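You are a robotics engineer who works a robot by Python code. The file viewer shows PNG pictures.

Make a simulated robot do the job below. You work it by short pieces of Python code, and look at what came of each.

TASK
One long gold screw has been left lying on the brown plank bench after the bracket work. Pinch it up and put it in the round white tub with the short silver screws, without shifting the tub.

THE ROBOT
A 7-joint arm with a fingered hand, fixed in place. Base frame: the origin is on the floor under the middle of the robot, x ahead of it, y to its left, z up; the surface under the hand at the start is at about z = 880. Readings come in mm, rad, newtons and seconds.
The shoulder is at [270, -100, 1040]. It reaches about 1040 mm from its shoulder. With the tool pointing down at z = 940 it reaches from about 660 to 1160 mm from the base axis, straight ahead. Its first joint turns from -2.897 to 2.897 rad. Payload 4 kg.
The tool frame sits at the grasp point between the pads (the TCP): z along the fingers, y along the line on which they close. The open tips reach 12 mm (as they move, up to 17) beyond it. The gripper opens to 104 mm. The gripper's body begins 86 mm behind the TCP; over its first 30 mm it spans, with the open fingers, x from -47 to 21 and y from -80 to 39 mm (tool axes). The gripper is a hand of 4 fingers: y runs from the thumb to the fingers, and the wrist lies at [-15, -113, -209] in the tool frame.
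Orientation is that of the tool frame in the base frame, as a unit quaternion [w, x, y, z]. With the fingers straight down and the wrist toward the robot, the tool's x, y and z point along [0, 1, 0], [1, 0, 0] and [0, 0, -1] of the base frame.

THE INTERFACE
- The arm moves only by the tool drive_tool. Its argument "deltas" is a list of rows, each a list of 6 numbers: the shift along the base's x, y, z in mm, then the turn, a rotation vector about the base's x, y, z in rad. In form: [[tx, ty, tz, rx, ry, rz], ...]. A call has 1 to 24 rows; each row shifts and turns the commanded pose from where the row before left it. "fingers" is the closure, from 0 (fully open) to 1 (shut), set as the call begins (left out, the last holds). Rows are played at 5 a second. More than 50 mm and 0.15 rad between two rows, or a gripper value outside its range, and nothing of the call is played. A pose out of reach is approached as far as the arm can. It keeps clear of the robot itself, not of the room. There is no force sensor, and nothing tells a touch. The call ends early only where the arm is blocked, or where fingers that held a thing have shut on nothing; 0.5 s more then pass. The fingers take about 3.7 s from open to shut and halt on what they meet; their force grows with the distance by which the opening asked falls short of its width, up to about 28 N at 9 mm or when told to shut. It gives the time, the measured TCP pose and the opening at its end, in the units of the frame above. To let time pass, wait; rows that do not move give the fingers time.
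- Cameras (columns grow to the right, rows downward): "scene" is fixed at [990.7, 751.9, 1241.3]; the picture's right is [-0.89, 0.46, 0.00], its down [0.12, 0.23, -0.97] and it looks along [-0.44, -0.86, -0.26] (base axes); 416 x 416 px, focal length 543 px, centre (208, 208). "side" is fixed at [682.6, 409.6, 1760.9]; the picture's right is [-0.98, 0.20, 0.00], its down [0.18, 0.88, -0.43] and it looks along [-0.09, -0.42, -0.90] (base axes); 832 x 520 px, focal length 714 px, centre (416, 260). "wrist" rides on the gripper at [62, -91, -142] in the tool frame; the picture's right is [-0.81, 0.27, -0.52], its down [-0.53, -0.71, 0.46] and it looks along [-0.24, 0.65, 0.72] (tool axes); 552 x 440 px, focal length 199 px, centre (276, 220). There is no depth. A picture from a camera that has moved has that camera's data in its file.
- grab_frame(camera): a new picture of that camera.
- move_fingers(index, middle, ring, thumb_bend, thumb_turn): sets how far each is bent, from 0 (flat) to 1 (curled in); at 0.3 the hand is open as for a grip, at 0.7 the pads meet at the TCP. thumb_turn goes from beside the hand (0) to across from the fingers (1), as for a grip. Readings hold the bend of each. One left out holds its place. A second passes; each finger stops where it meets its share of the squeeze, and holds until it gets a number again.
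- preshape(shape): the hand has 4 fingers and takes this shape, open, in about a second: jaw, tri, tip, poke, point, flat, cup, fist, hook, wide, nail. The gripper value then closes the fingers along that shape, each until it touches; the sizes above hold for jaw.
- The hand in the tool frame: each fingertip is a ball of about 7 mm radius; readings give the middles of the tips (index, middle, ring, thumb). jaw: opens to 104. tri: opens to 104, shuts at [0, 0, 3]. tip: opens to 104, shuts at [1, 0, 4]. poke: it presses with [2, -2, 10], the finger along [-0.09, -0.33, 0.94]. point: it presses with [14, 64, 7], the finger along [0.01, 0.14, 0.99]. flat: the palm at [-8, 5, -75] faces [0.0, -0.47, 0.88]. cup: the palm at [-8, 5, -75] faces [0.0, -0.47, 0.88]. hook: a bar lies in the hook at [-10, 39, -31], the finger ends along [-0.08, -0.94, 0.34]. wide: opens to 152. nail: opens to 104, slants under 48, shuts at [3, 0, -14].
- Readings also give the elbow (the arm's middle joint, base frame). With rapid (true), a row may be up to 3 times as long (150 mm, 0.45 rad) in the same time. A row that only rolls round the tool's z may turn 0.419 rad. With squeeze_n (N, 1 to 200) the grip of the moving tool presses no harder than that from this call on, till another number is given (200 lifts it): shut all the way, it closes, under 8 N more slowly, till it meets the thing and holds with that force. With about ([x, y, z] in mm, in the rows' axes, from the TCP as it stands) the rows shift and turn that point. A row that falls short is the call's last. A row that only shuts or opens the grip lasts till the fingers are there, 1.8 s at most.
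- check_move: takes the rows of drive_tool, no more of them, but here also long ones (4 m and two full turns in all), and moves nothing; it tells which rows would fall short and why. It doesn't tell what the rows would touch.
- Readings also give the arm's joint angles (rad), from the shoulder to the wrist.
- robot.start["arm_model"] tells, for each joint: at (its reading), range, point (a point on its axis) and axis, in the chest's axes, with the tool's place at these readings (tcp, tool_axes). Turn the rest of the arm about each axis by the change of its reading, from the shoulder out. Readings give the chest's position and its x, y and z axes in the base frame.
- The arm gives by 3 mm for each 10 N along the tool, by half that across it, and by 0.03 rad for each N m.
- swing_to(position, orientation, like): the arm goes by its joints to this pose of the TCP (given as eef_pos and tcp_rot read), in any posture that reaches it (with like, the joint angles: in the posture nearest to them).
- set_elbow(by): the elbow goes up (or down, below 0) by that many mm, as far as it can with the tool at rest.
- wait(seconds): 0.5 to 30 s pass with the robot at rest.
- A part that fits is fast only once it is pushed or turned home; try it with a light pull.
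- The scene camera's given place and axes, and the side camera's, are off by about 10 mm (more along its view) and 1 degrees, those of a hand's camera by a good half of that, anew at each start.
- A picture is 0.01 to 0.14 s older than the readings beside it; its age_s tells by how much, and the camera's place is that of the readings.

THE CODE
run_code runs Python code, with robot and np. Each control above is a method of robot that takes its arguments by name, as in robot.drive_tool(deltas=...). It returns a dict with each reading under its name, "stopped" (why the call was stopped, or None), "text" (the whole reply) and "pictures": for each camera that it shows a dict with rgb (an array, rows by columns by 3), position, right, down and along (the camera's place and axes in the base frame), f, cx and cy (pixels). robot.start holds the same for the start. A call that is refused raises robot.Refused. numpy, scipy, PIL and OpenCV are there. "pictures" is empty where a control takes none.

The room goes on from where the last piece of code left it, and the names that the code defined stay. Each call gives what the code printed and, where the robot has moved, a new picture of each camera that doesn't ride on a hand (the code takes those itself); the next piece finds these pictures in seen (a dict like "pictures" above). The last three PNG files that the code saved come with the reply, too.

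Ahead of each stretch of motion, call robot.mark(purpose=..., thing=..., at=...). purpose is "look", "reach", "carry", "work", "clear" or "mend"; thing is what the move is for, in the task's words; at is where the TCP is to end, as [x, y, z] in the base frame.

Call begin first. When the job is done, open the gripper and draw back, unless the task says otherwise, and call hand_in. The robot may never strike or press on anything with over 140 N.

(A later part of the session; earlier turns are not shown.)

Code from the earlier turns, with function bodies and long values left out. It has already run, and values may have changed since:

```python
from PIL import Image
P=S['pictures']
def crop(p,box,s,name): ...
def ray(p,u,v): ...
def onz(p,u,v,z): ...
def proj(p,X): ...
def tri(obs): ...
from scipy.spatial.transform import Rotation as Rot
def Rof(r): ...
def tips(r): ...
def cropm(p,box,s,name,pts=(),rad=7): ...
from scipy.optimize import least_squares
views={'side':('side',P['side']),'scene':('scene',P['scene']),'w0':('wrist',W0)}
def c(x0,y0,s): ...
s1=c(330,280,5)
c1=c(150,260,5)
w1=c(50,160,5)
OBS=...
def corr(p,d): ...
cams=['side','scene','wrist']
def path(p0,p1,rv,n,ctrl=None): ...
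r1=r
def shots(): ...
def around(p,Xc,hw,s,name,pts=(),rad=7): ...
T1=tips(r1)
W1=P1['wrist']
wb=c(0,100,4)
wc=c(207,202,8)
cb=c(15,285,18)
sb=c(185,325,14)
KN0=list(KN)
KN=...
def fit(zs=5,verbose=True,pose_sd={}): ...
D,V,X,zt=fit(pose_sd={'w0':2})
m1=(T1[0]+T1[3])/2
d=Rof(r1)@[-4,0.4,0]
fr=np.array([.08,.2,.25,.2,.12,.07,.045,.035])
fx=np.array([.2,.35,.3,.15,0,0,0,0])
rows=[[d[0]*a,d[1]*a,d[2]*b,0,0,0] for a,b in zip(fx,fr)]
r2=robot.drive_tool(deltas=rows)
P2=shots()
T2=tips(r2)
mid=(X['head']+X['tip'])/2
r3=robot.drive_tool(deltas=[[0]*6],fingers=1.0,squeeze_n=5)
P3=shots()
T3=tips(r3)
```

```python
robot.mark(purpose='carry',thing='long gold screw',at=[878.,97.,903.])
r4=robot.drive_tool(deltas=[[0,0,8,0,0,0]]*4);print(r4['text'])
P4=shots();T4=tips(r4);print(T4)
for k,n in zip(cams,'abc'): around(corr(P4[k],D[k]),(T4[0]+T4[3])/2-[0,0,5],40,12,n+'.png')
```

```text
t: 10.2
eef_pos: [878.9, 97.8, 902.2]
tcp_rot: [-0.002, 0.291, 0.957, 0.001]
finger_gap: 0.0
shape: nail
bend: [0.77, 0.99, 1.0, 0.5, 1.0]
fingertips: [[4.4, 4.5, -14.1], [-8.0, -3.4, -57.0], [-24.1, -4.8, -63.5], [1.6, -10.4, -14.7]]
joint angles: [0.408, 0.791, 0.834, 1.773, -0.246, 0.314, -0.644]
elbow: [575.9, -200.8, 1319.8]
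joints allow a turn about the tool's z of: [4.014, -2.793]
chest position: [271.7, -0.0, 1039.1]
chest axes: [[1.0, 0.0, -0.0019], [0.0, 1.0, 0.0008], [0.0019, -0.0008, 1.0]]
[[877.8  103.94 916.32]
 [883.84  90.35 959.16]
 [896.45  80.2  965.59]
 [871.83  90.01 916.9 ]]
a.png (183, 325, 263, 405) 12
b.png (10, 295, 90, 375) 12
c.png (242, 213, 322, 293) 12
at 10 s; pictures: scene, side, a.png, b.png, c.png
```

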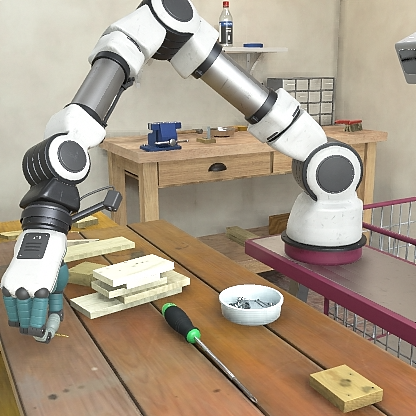

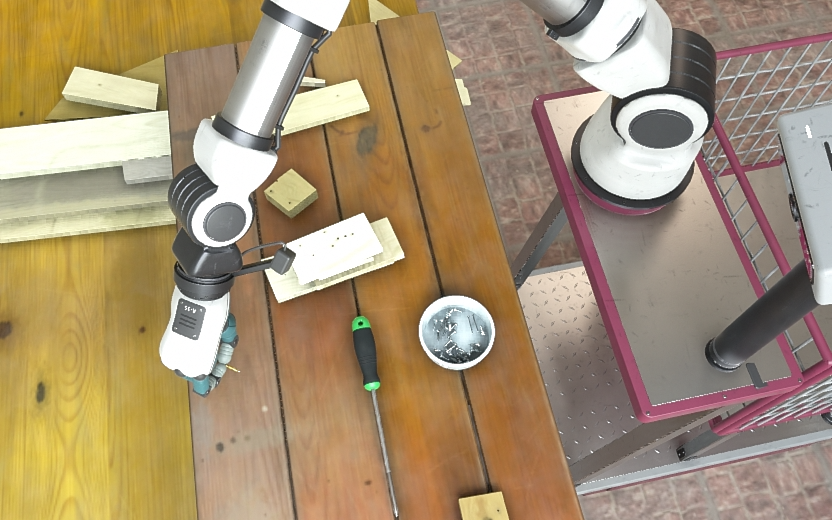

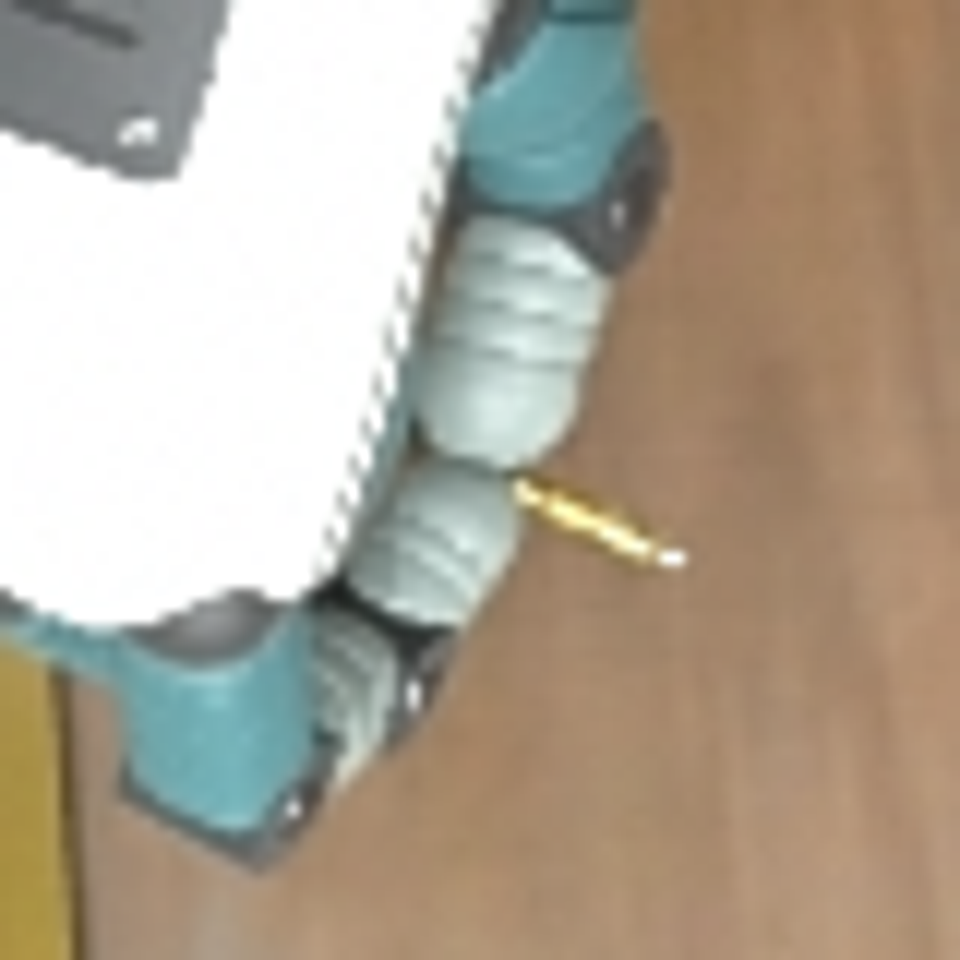

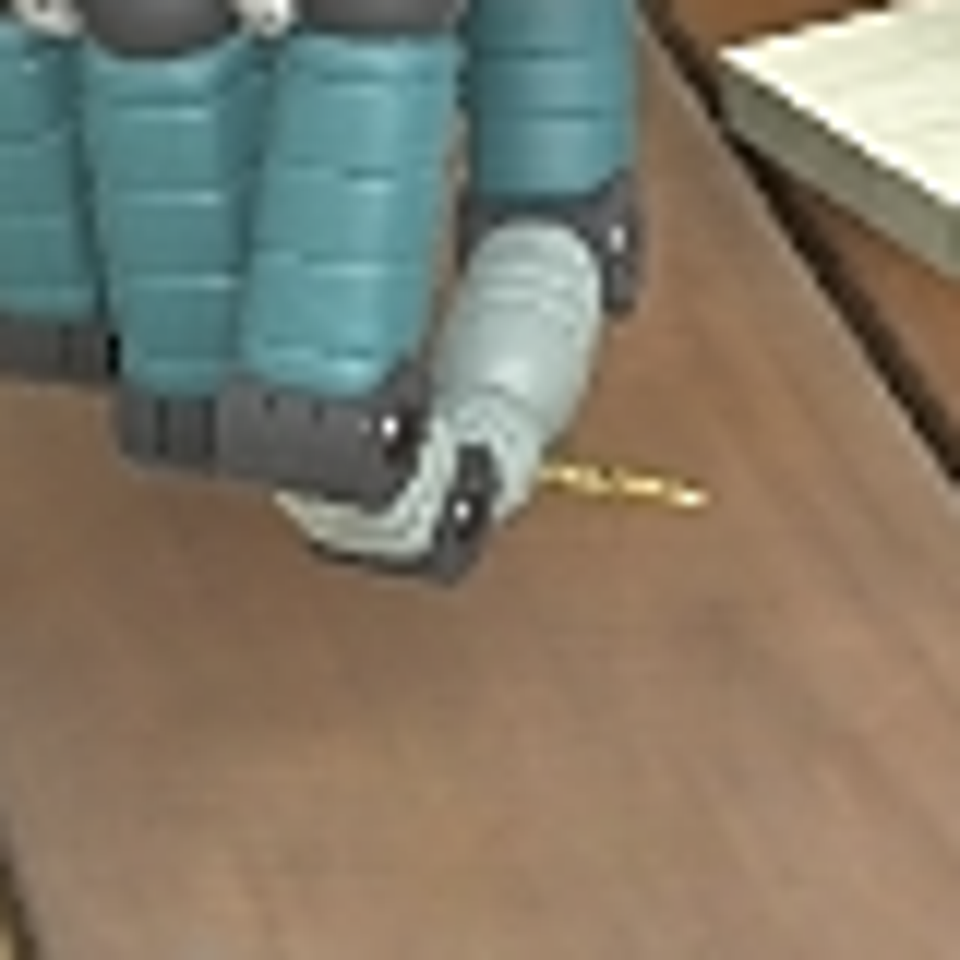

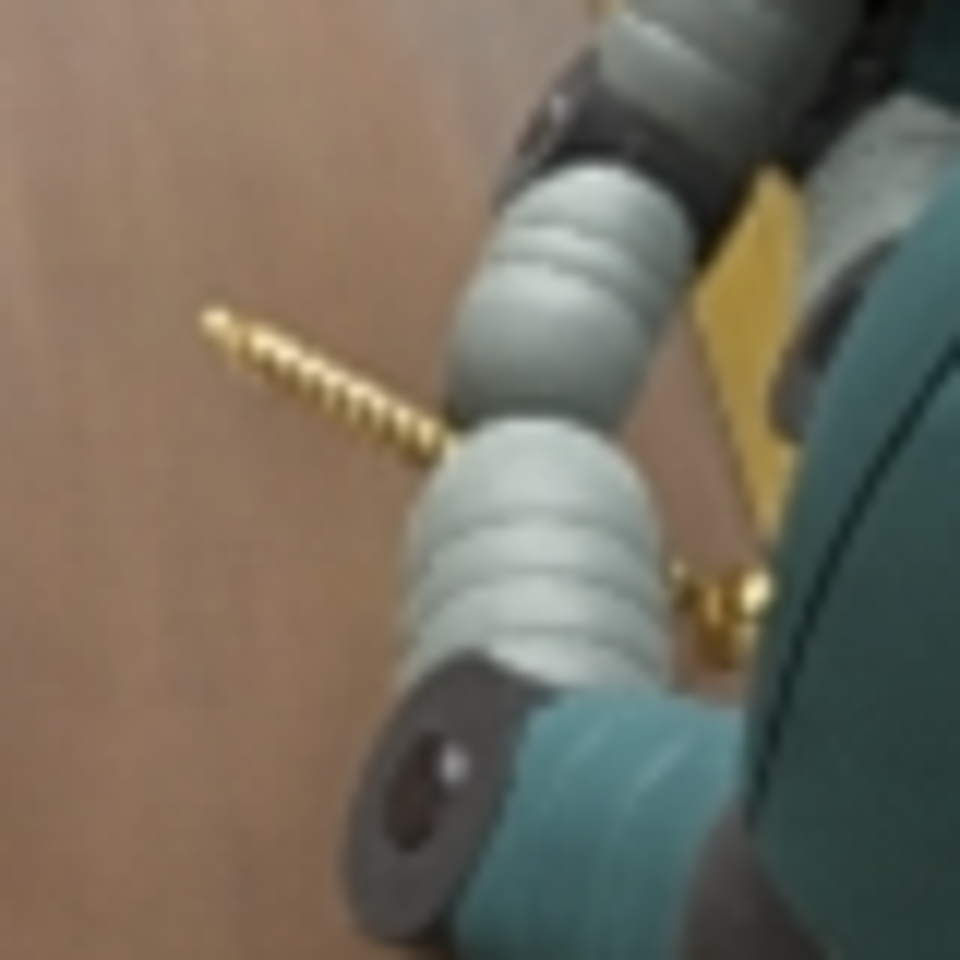

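```python
R4=Rof(r4);p4=np.array(r4['eef_pos'])
sv=V['side'];cv=V['scene']
for nm,a,b in [('PIP',(293,808),(390,428)),('DIP',(415,690),(462,510)),('thumbIP',(617,212),(617,240)),('screwtip',(688,560),(708,500))]:
    Q,e=tri([(sv,*c(183,325,12)(*a)),(cv,*c(10,295,12)(*b))]);print(nm,R4.T@(Q-p4),e)
zr=X['tub'][2]
for v,pts in [(sv,[s1(445,258),s1(826,255),s1(630,76)]),(cv,[c1(345,187),c1(669,190),c1(500,123)]),(V['w0'],[w1(702,625),w1(963,615),w1(835,486),w1(832,755)])]:
    print([(onz(v,*u,zr)[:2],round(np.linalg.norm(onz(v,*u,zr)-X['tub']),1)) for u in pts])
print('bare floor',onz(sv,*s1(665,280),884),onz(V['w0'],*w1(805,645),884))
dy=0.6
Rt=Rot.from_rotvec([0,0,dy]).as_matrix()@R4
g=np.array([4,-3,-14.4])
goal=np.array([X['tub'][0]-1,X['tub'][1]-4,901.5])-Rt@g
rows=path(p4,goal,[0,0,dy],22,[p4+[-25,0,60],goal+[15,0,95],goal+[0,0,60]])
pp=p4+np.cumsum(np.array(rows)[:,:3],axis=0);print(pp,np.linalg.norm(np.array(rows)[:,:3],axis=1))
print(robot.check_move(deltas=rows)['text'])
```

```text
PIP [ 12.3   37.85 -36.75] [array([-0.1,  0. ]), array([0.1, 0. ])]
DIP [ 10.73  20.15 -18.55] [array([-0.1,  0. ]), array([0., 0.])]
thumbIP [  7.92 -30.75 -24.34] [array([0.1, 0.1]), array([-0.1, -0. ])]
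screwtip [26.4  -4.05 -7.77] [array([0.3, 0.1]), array([-0.3, -0.1])]
[(array([629.81, 101.02]), np.float64(48.8)), (array([535.4 , 120.01]), np.float64(47.5)), (array([572.71,  62.09]), np.float64(49.8))]
[(array([623.58,  84.08]), np.float64(49.5)), (array([540.47, 133.46]), np.float64(47.2)), (array([556.77,  64.41]), np.float64(53.0))]
[(array([557.85, 151.09]), np.float64(46.8)), (array([603.66,  64.65]), np.float64(51.2)), (array([625.6 , 133.83]), np.float64(49.2)), (array([538.08,  89.69]), np.float64(48.8))]
bare floor [573.97 111.33 884.  ] [572.9 112.5 884. ]
[[878.25  97.8  903.63]
 [875.85  97.84 907.66]
 [870.53  97.98 913.74]
 [860.95  98.3  921.25]
 [846.05  98.86 929.47]
 [825.47  99.7  937.68]
 [799.68 100.79 945.19]
 [769.93 102.08 951.35]
 [738.04 103.49 955.66]
 [706.12 104.91 957.75]
 [676.17 106.23 957.43]
 [649.86 107.39 954.69]
 [628.24 108.33 949.69]
 [611.73 109.04 942.78]
 [600.09 109.52 934.43]
 [592.61 109.81 925.22]
 [588.32 109.97 915.79]
 [586.17 110.04 906.79]
 [585.27 110.06 898.85]
 [584.99 110.07 892.59]
 [584.93 110.07 888.52]
 [584.93 110.07 887.08]] [ 1.57  4.69  8.08 12.18 17.03 22.17 26.88 30.41 32.21 32.03 29.98 26.48
 22.2  17.91 14.33 11.87 10.37  9.26  7.98  6.27  4.07  1.44]
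every row is in reach
fingertips at the last pose, as now bent (base frame): [[579.0, 114.0, 901.0], [593.0, 107.0, 944.0], [610.0, 105.0, 951.0], [583.0, 100.0, 902.0]]
at 10 s; pictures: scene, side
```

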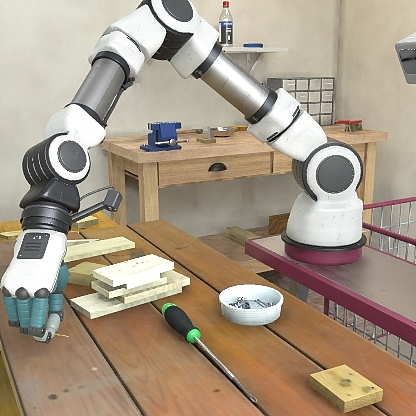

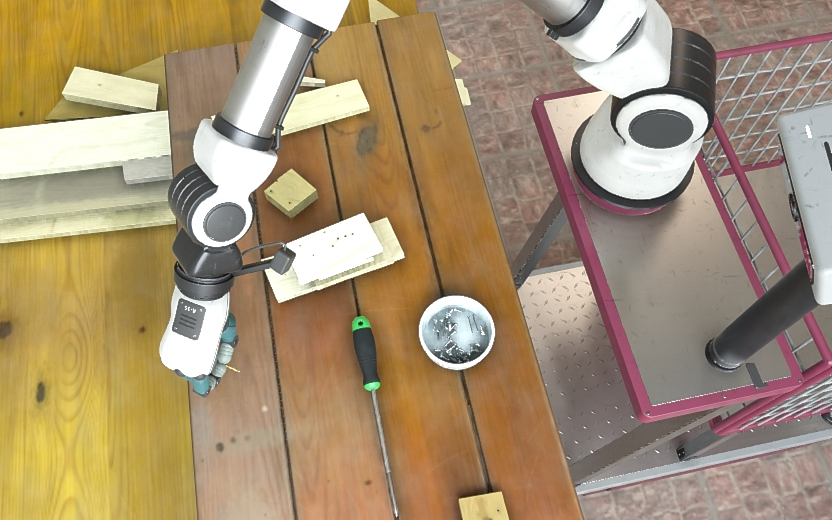

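```python
goal=goal+[0,1.5,3.5]
rows=path(p4,goal,[0,0,dy],22,[p4+[-25,0,60],goal+[15,0,90],goal+[0,0,55]])
robot.mark(purpose='carry',thing='long gold screw into the round white tub',at=goal.tolist())
r5=robot.drive_tool(deltas=rows);print(goal,r5['text'])
P5=shots();T5=tips(r5);print(T5)
for k,n,h,s in zip(cams,'abc',(60,50,100),(8,10,5)): around(corr(P5[k],D[k]),X['tub'],h,s,n+'.png')
```

```text
[584.93 111.57 890.58] t: 15.1
eef_pos: [583.4, 111.1, 891.9]
tcp_rot: [-0.001, -0.006, 1.0, 0.0]
finger_gap: 0.0
shape: nail
bend: [0.77, 0.99, 1.0, 0.5, 1.0]
fingertips: [[4.4, 4.5, -14.1], [-8.0, -3.4, -57.0], [-24.1, -4.8, -63.5], [3.0, -9.7, -15.2]]
joint angles: [0.752, 0.709, 1.272, 2.45, -0.339, 0.204, -0.909]
elbow: [503.8, -266.4, 1353.3]
joints allow a turn about the tool's z of: [0.349, -3.491]
chest position: [271.4, -0.1, 1039.2]
chest axes: [[1.0, 0.0, -0.0017], [0.0, 1.0, 0.001], [0.0017, -0.001, 1.0]]
[[578.97 115.55 906.01]
 [591.55 107.8  948.88]
 [607.68 106.59 955.35]
 [580.55 101.36 907.11]]
a.png (398, 272, 518, 392) 8
b.png (202, 248, 302, 348) 10
c.png (184, 148, 384, 348) 5
at 15 s; pictures: scene, side, a.png, b.png, c.png
```

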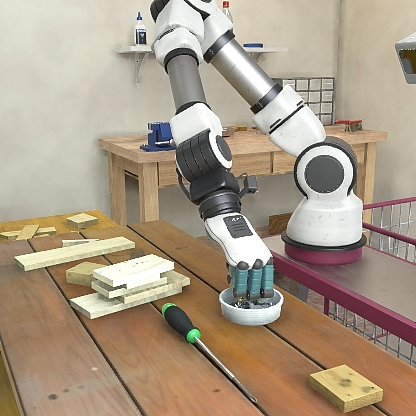

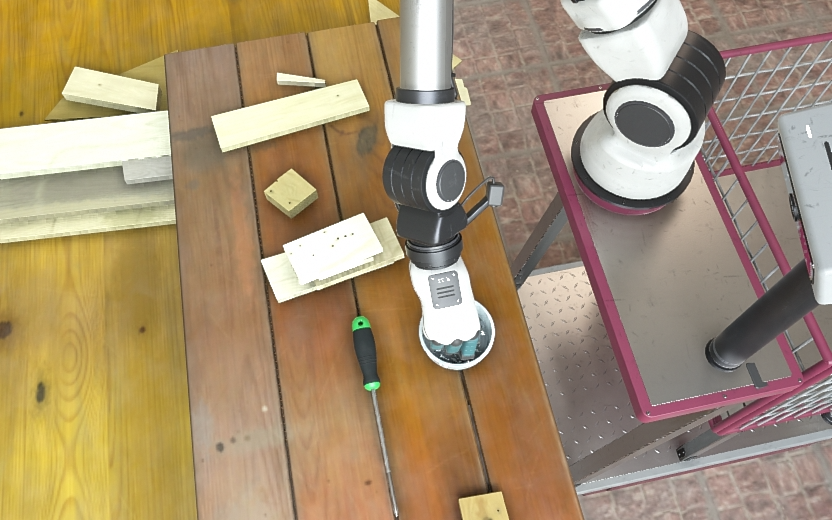

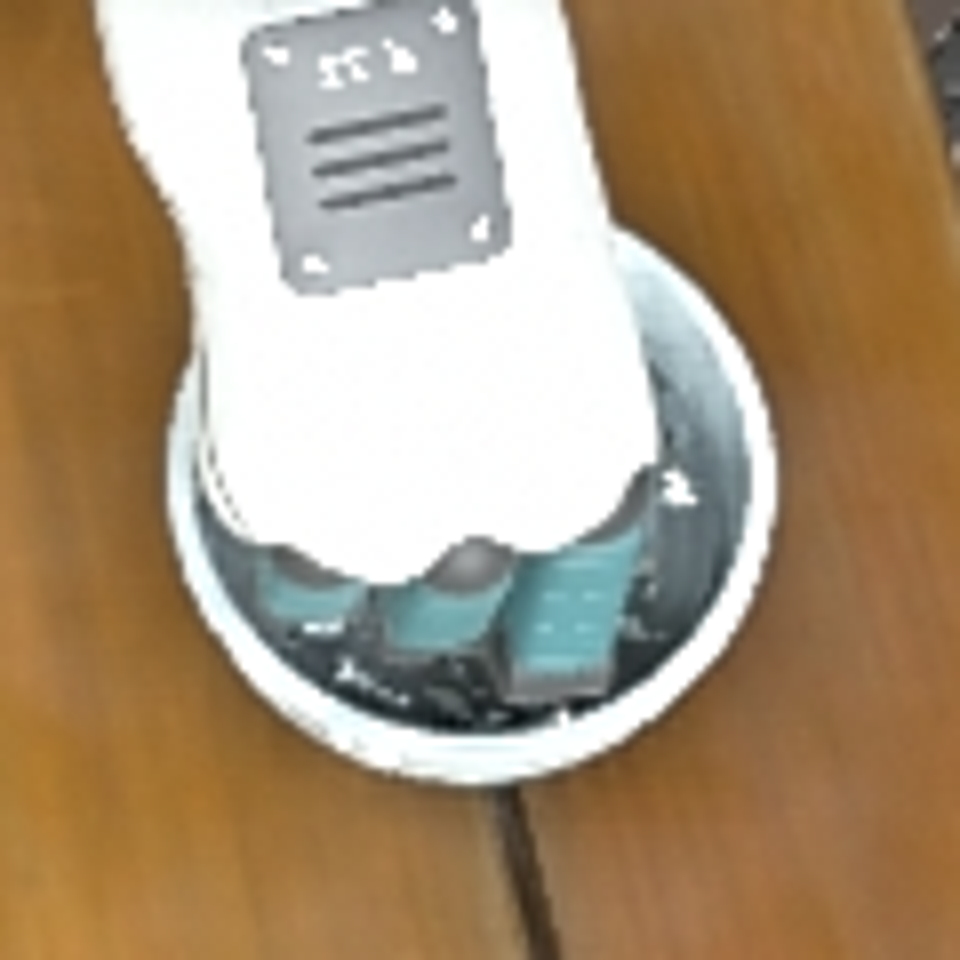

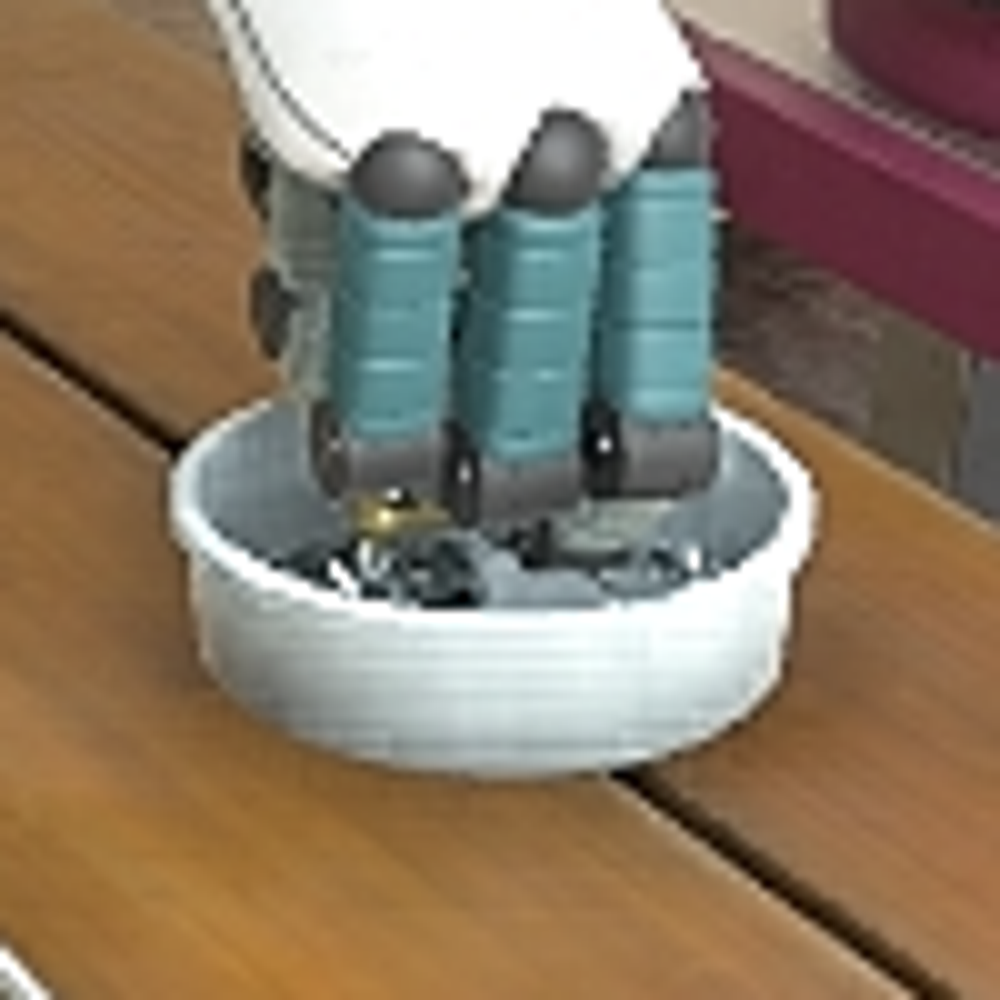

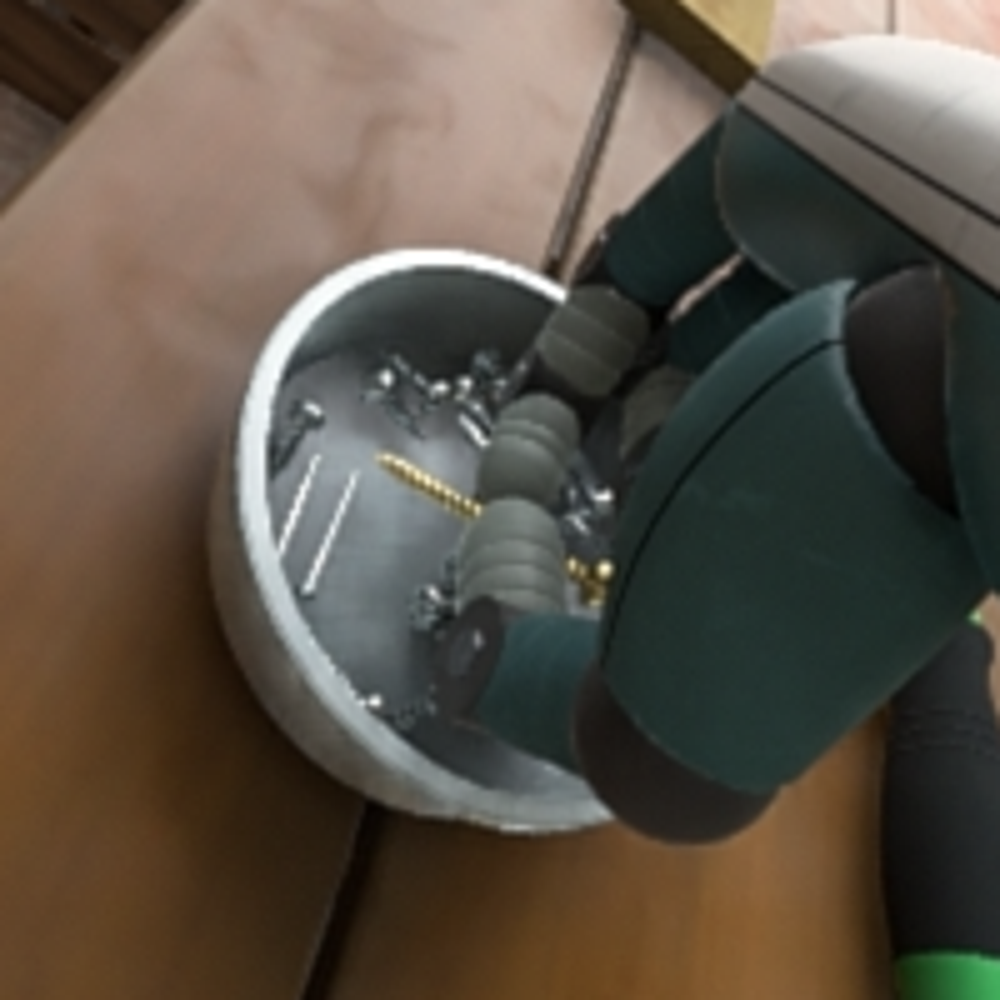

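```python
robot.mark(purpose='clear',thing='long gold screw',at=list(map(float,r5['eef_pos'])))
r6=robot.drive_tool(deltas=[[0]*6],fingers=0.86);print(r6['text'])
P6=shots()
for k,n,h,s in zip(cams[1:],'bc',(50,100),(10,5)): around(corr(P6[k],D[k]),X['tub'],h,s,n+'.png')
```

```text
t: 16.4
eef_pos: [585.7, 110.1, 890.6]
tcp_rot: [-0.001, -0.006, 1.0, 0.0]
finger_gap: 14.7
shape: nail
bend: [0.73, 0.94, 0.95, 0.5, 1.0]
fingertips: [[3.3, 15.0, -13.3], [-9.5, -3.3, -47.6], [-25.3, -7.4, -55.6], [3.6, -15.3, -15.3]]
joint angles: [0.749, 0.709, 1.271, 2.45, -0.339, 0.204, -0.909]
elbow: [506.5, -265.2, 1354.2]
joints allow a turn about the tool's z of: [0.349, -3.491]
chest position: [271.5, -0.1, 1039.2]
chest axes: [[1.0, 0.0, -0.0017], [0.0, 1.0, 0.001], [0.0017, -0.001, 1.0]]
b.png (202, 248, 302, 348) 10
c.png (183, 148, 383, 348) 5
at 16 s; pictures: scene, side, b.png, c.png
```

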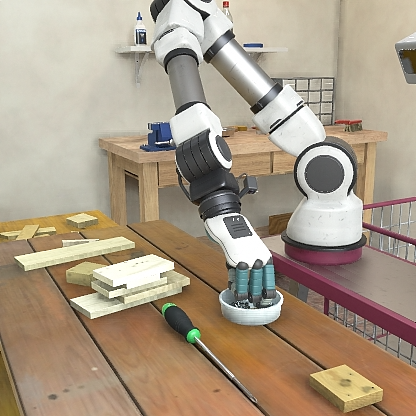

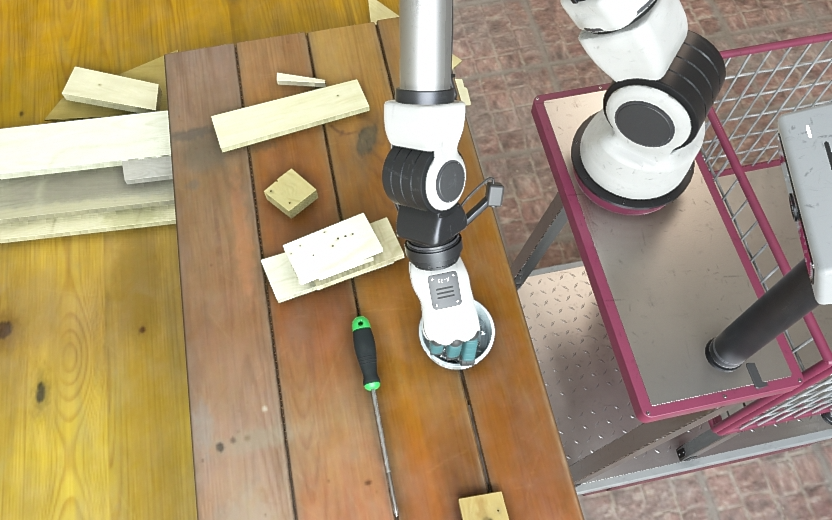

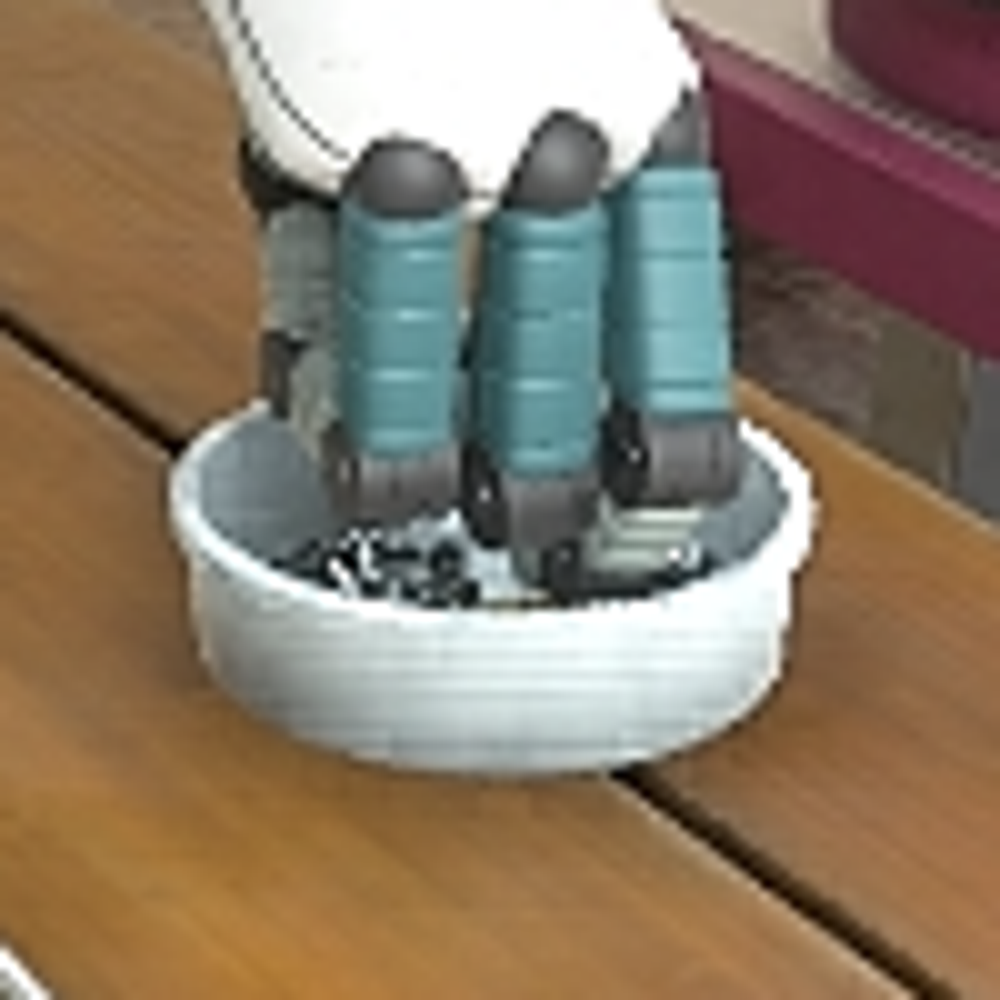

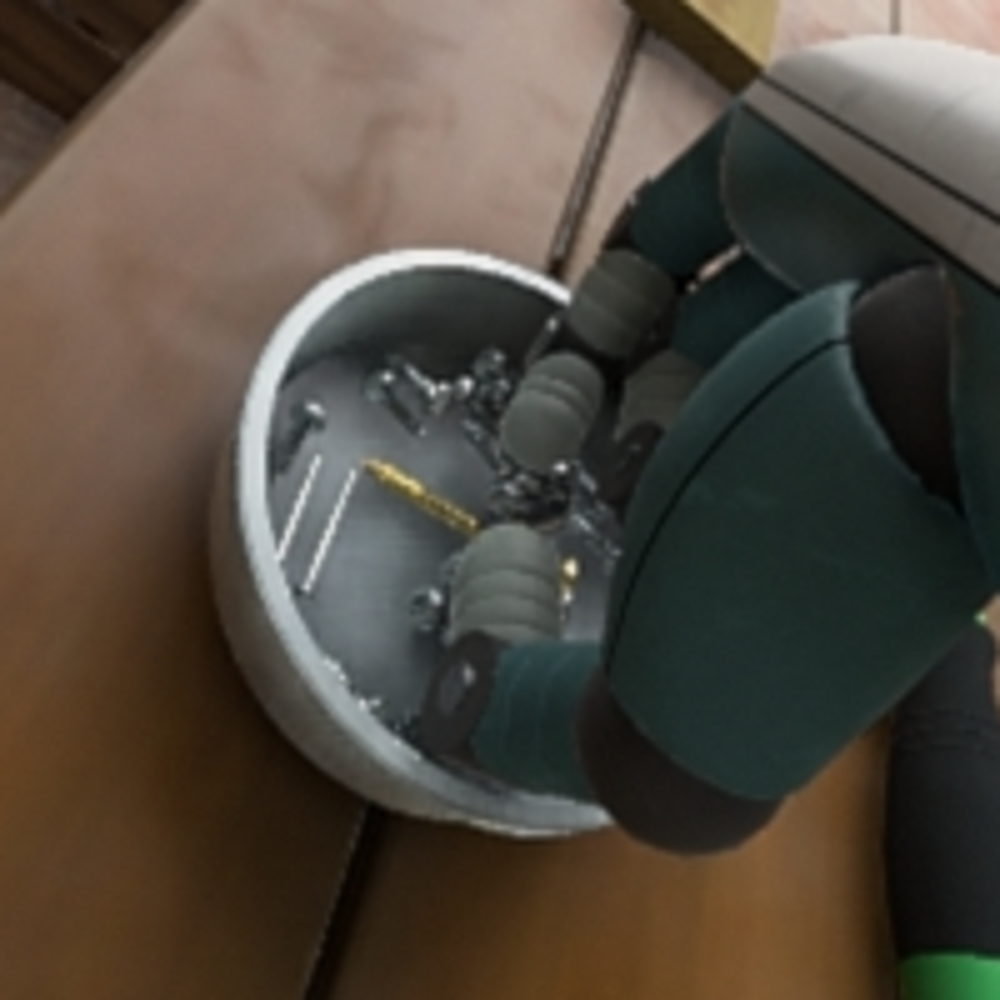

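```python
up=[[0,0,z,0,0,0] for z in (8,16,22)]
back=path([0,0,0],[0,-35,150],[0,0,0],11)
ck=robot.check_move(deltas=up+back)['text'];print(ck)
if ck.startswith('every row'):
    robot.mark(purpose='clear',thing='round white tub',at=[585.,76.,1087.])
    r=robot.drive_tool(deltas=up);print(r['stopped'],r['eef_pos'])
    if r['stopped'] is None:
        r7=robot.drive_tool(deltas=back,fingers=0.0);print(r7['text'])
P7=shots()
def pair(k,box,s,name):
    a=[Image.fromarray(p[k]['rgb']).crop(box) for p in (P,P7)]
    im=Image.fromarray(np.hstack([np.array(i) for i in a]));im.resize((im.width*s,im.height*s),Image.BICUBIC).save(name)
pair('side',(407,282,507,382),7,'a.png');pair('scene',(210,270,290,340),8,'b.png')
around(corr(P7['wrist'],D['wrist']),X['tub'],60,7,'c.png')
```

```text
every row is in reach
fingertips at the last pose, as now bent (base frame): [[581.0, 92.0, 1099.0], [594.0, 74.0, 1134.0], [610.0, 70.0, 1142.0], [582.0, 62.0, 1101.0]]
None [583.9, 111.3, 935.4]
t: 20.2
eef_pos: [583.9, 76.5, 1087.6]
tcp_rot: [-0.001, -0.006, 1.0, 0.001]
finger_gap: 101.9
shape: nail
bend: [0.31, 0.93, 0.95, 0.3, 0.97]
fingertips: [[-0.1, 57.0, 3.4], [-8.8, -4.1, -46.6], [-25.3, -7.4, -55.6], [-0.1, -58.4, 2.3]]
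joint angles: [1.278, 0.681, 1.957, 2.241, -0.162, 0.768, -0.85]
elbow: [379.6, -332.7, 1378.7]
joints allow a turn about the tool's z of: [0.873, -2.967]
chest position: [271.3, -0.3, 1039.2]
chest axes: [[1.0, 0.0, -0.0016], [0.0, 1.0, 0.0012], [0.0016, -0.0012, 1.0]]
c.png (164, 214, 284, 334) 7
at 20 s; pictures: scene, side, a.png, b.png, c.png
```

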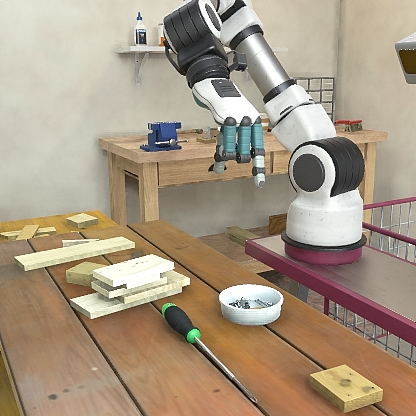

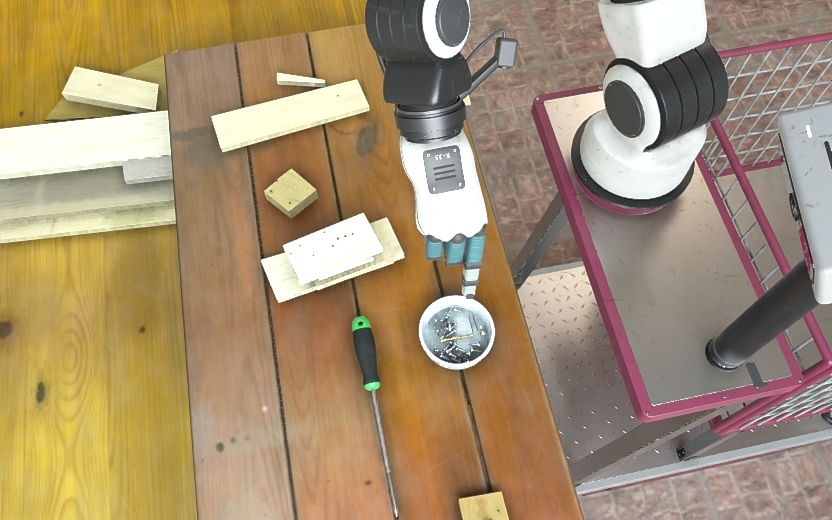

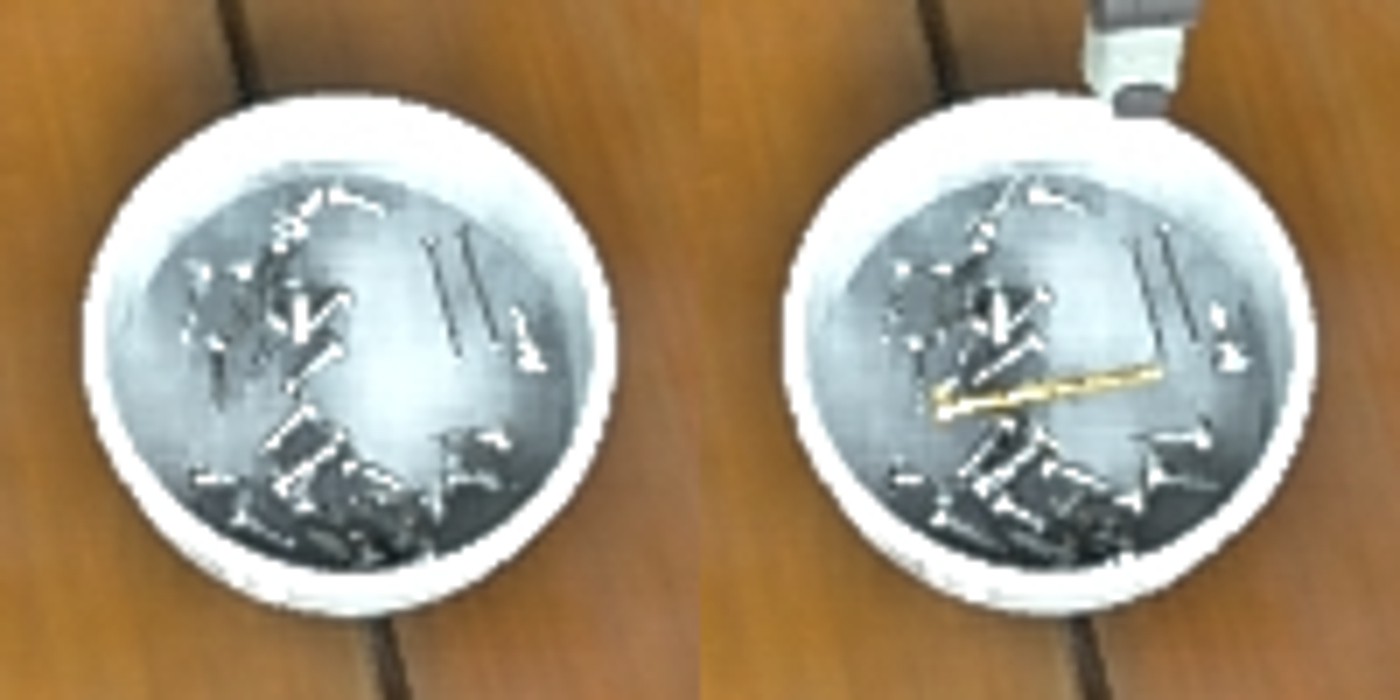

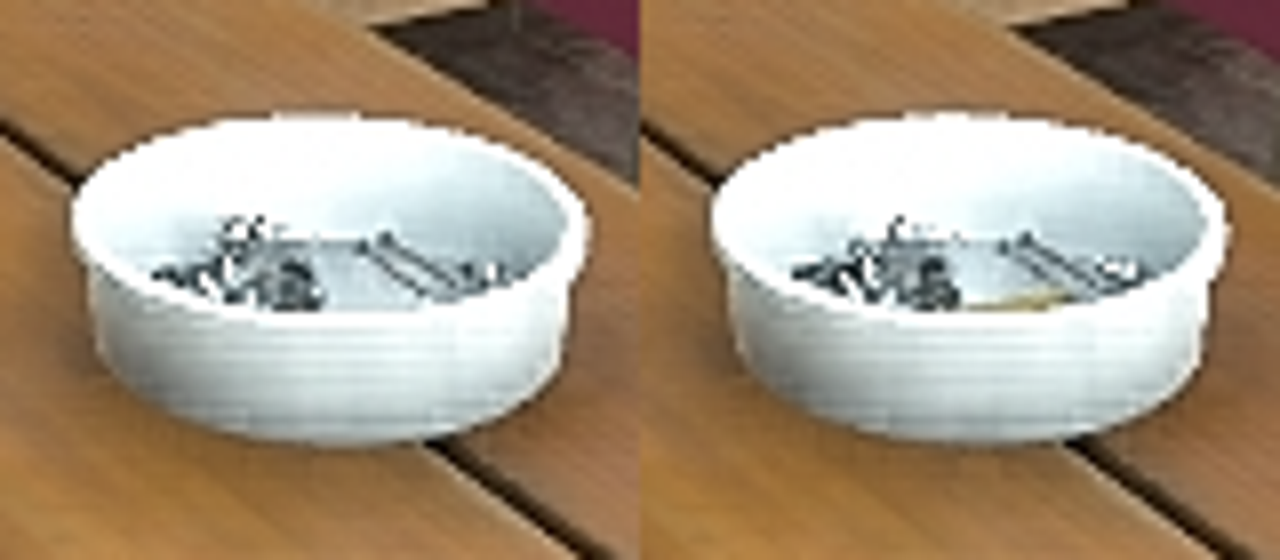

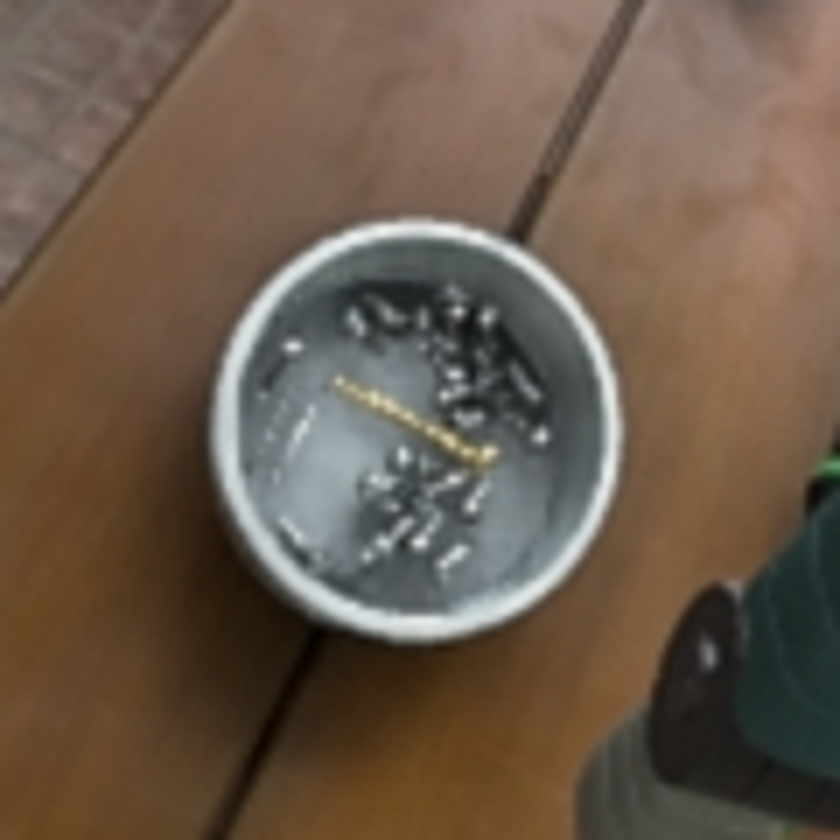

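Request:
hand_in()

```text
Handed in.
```

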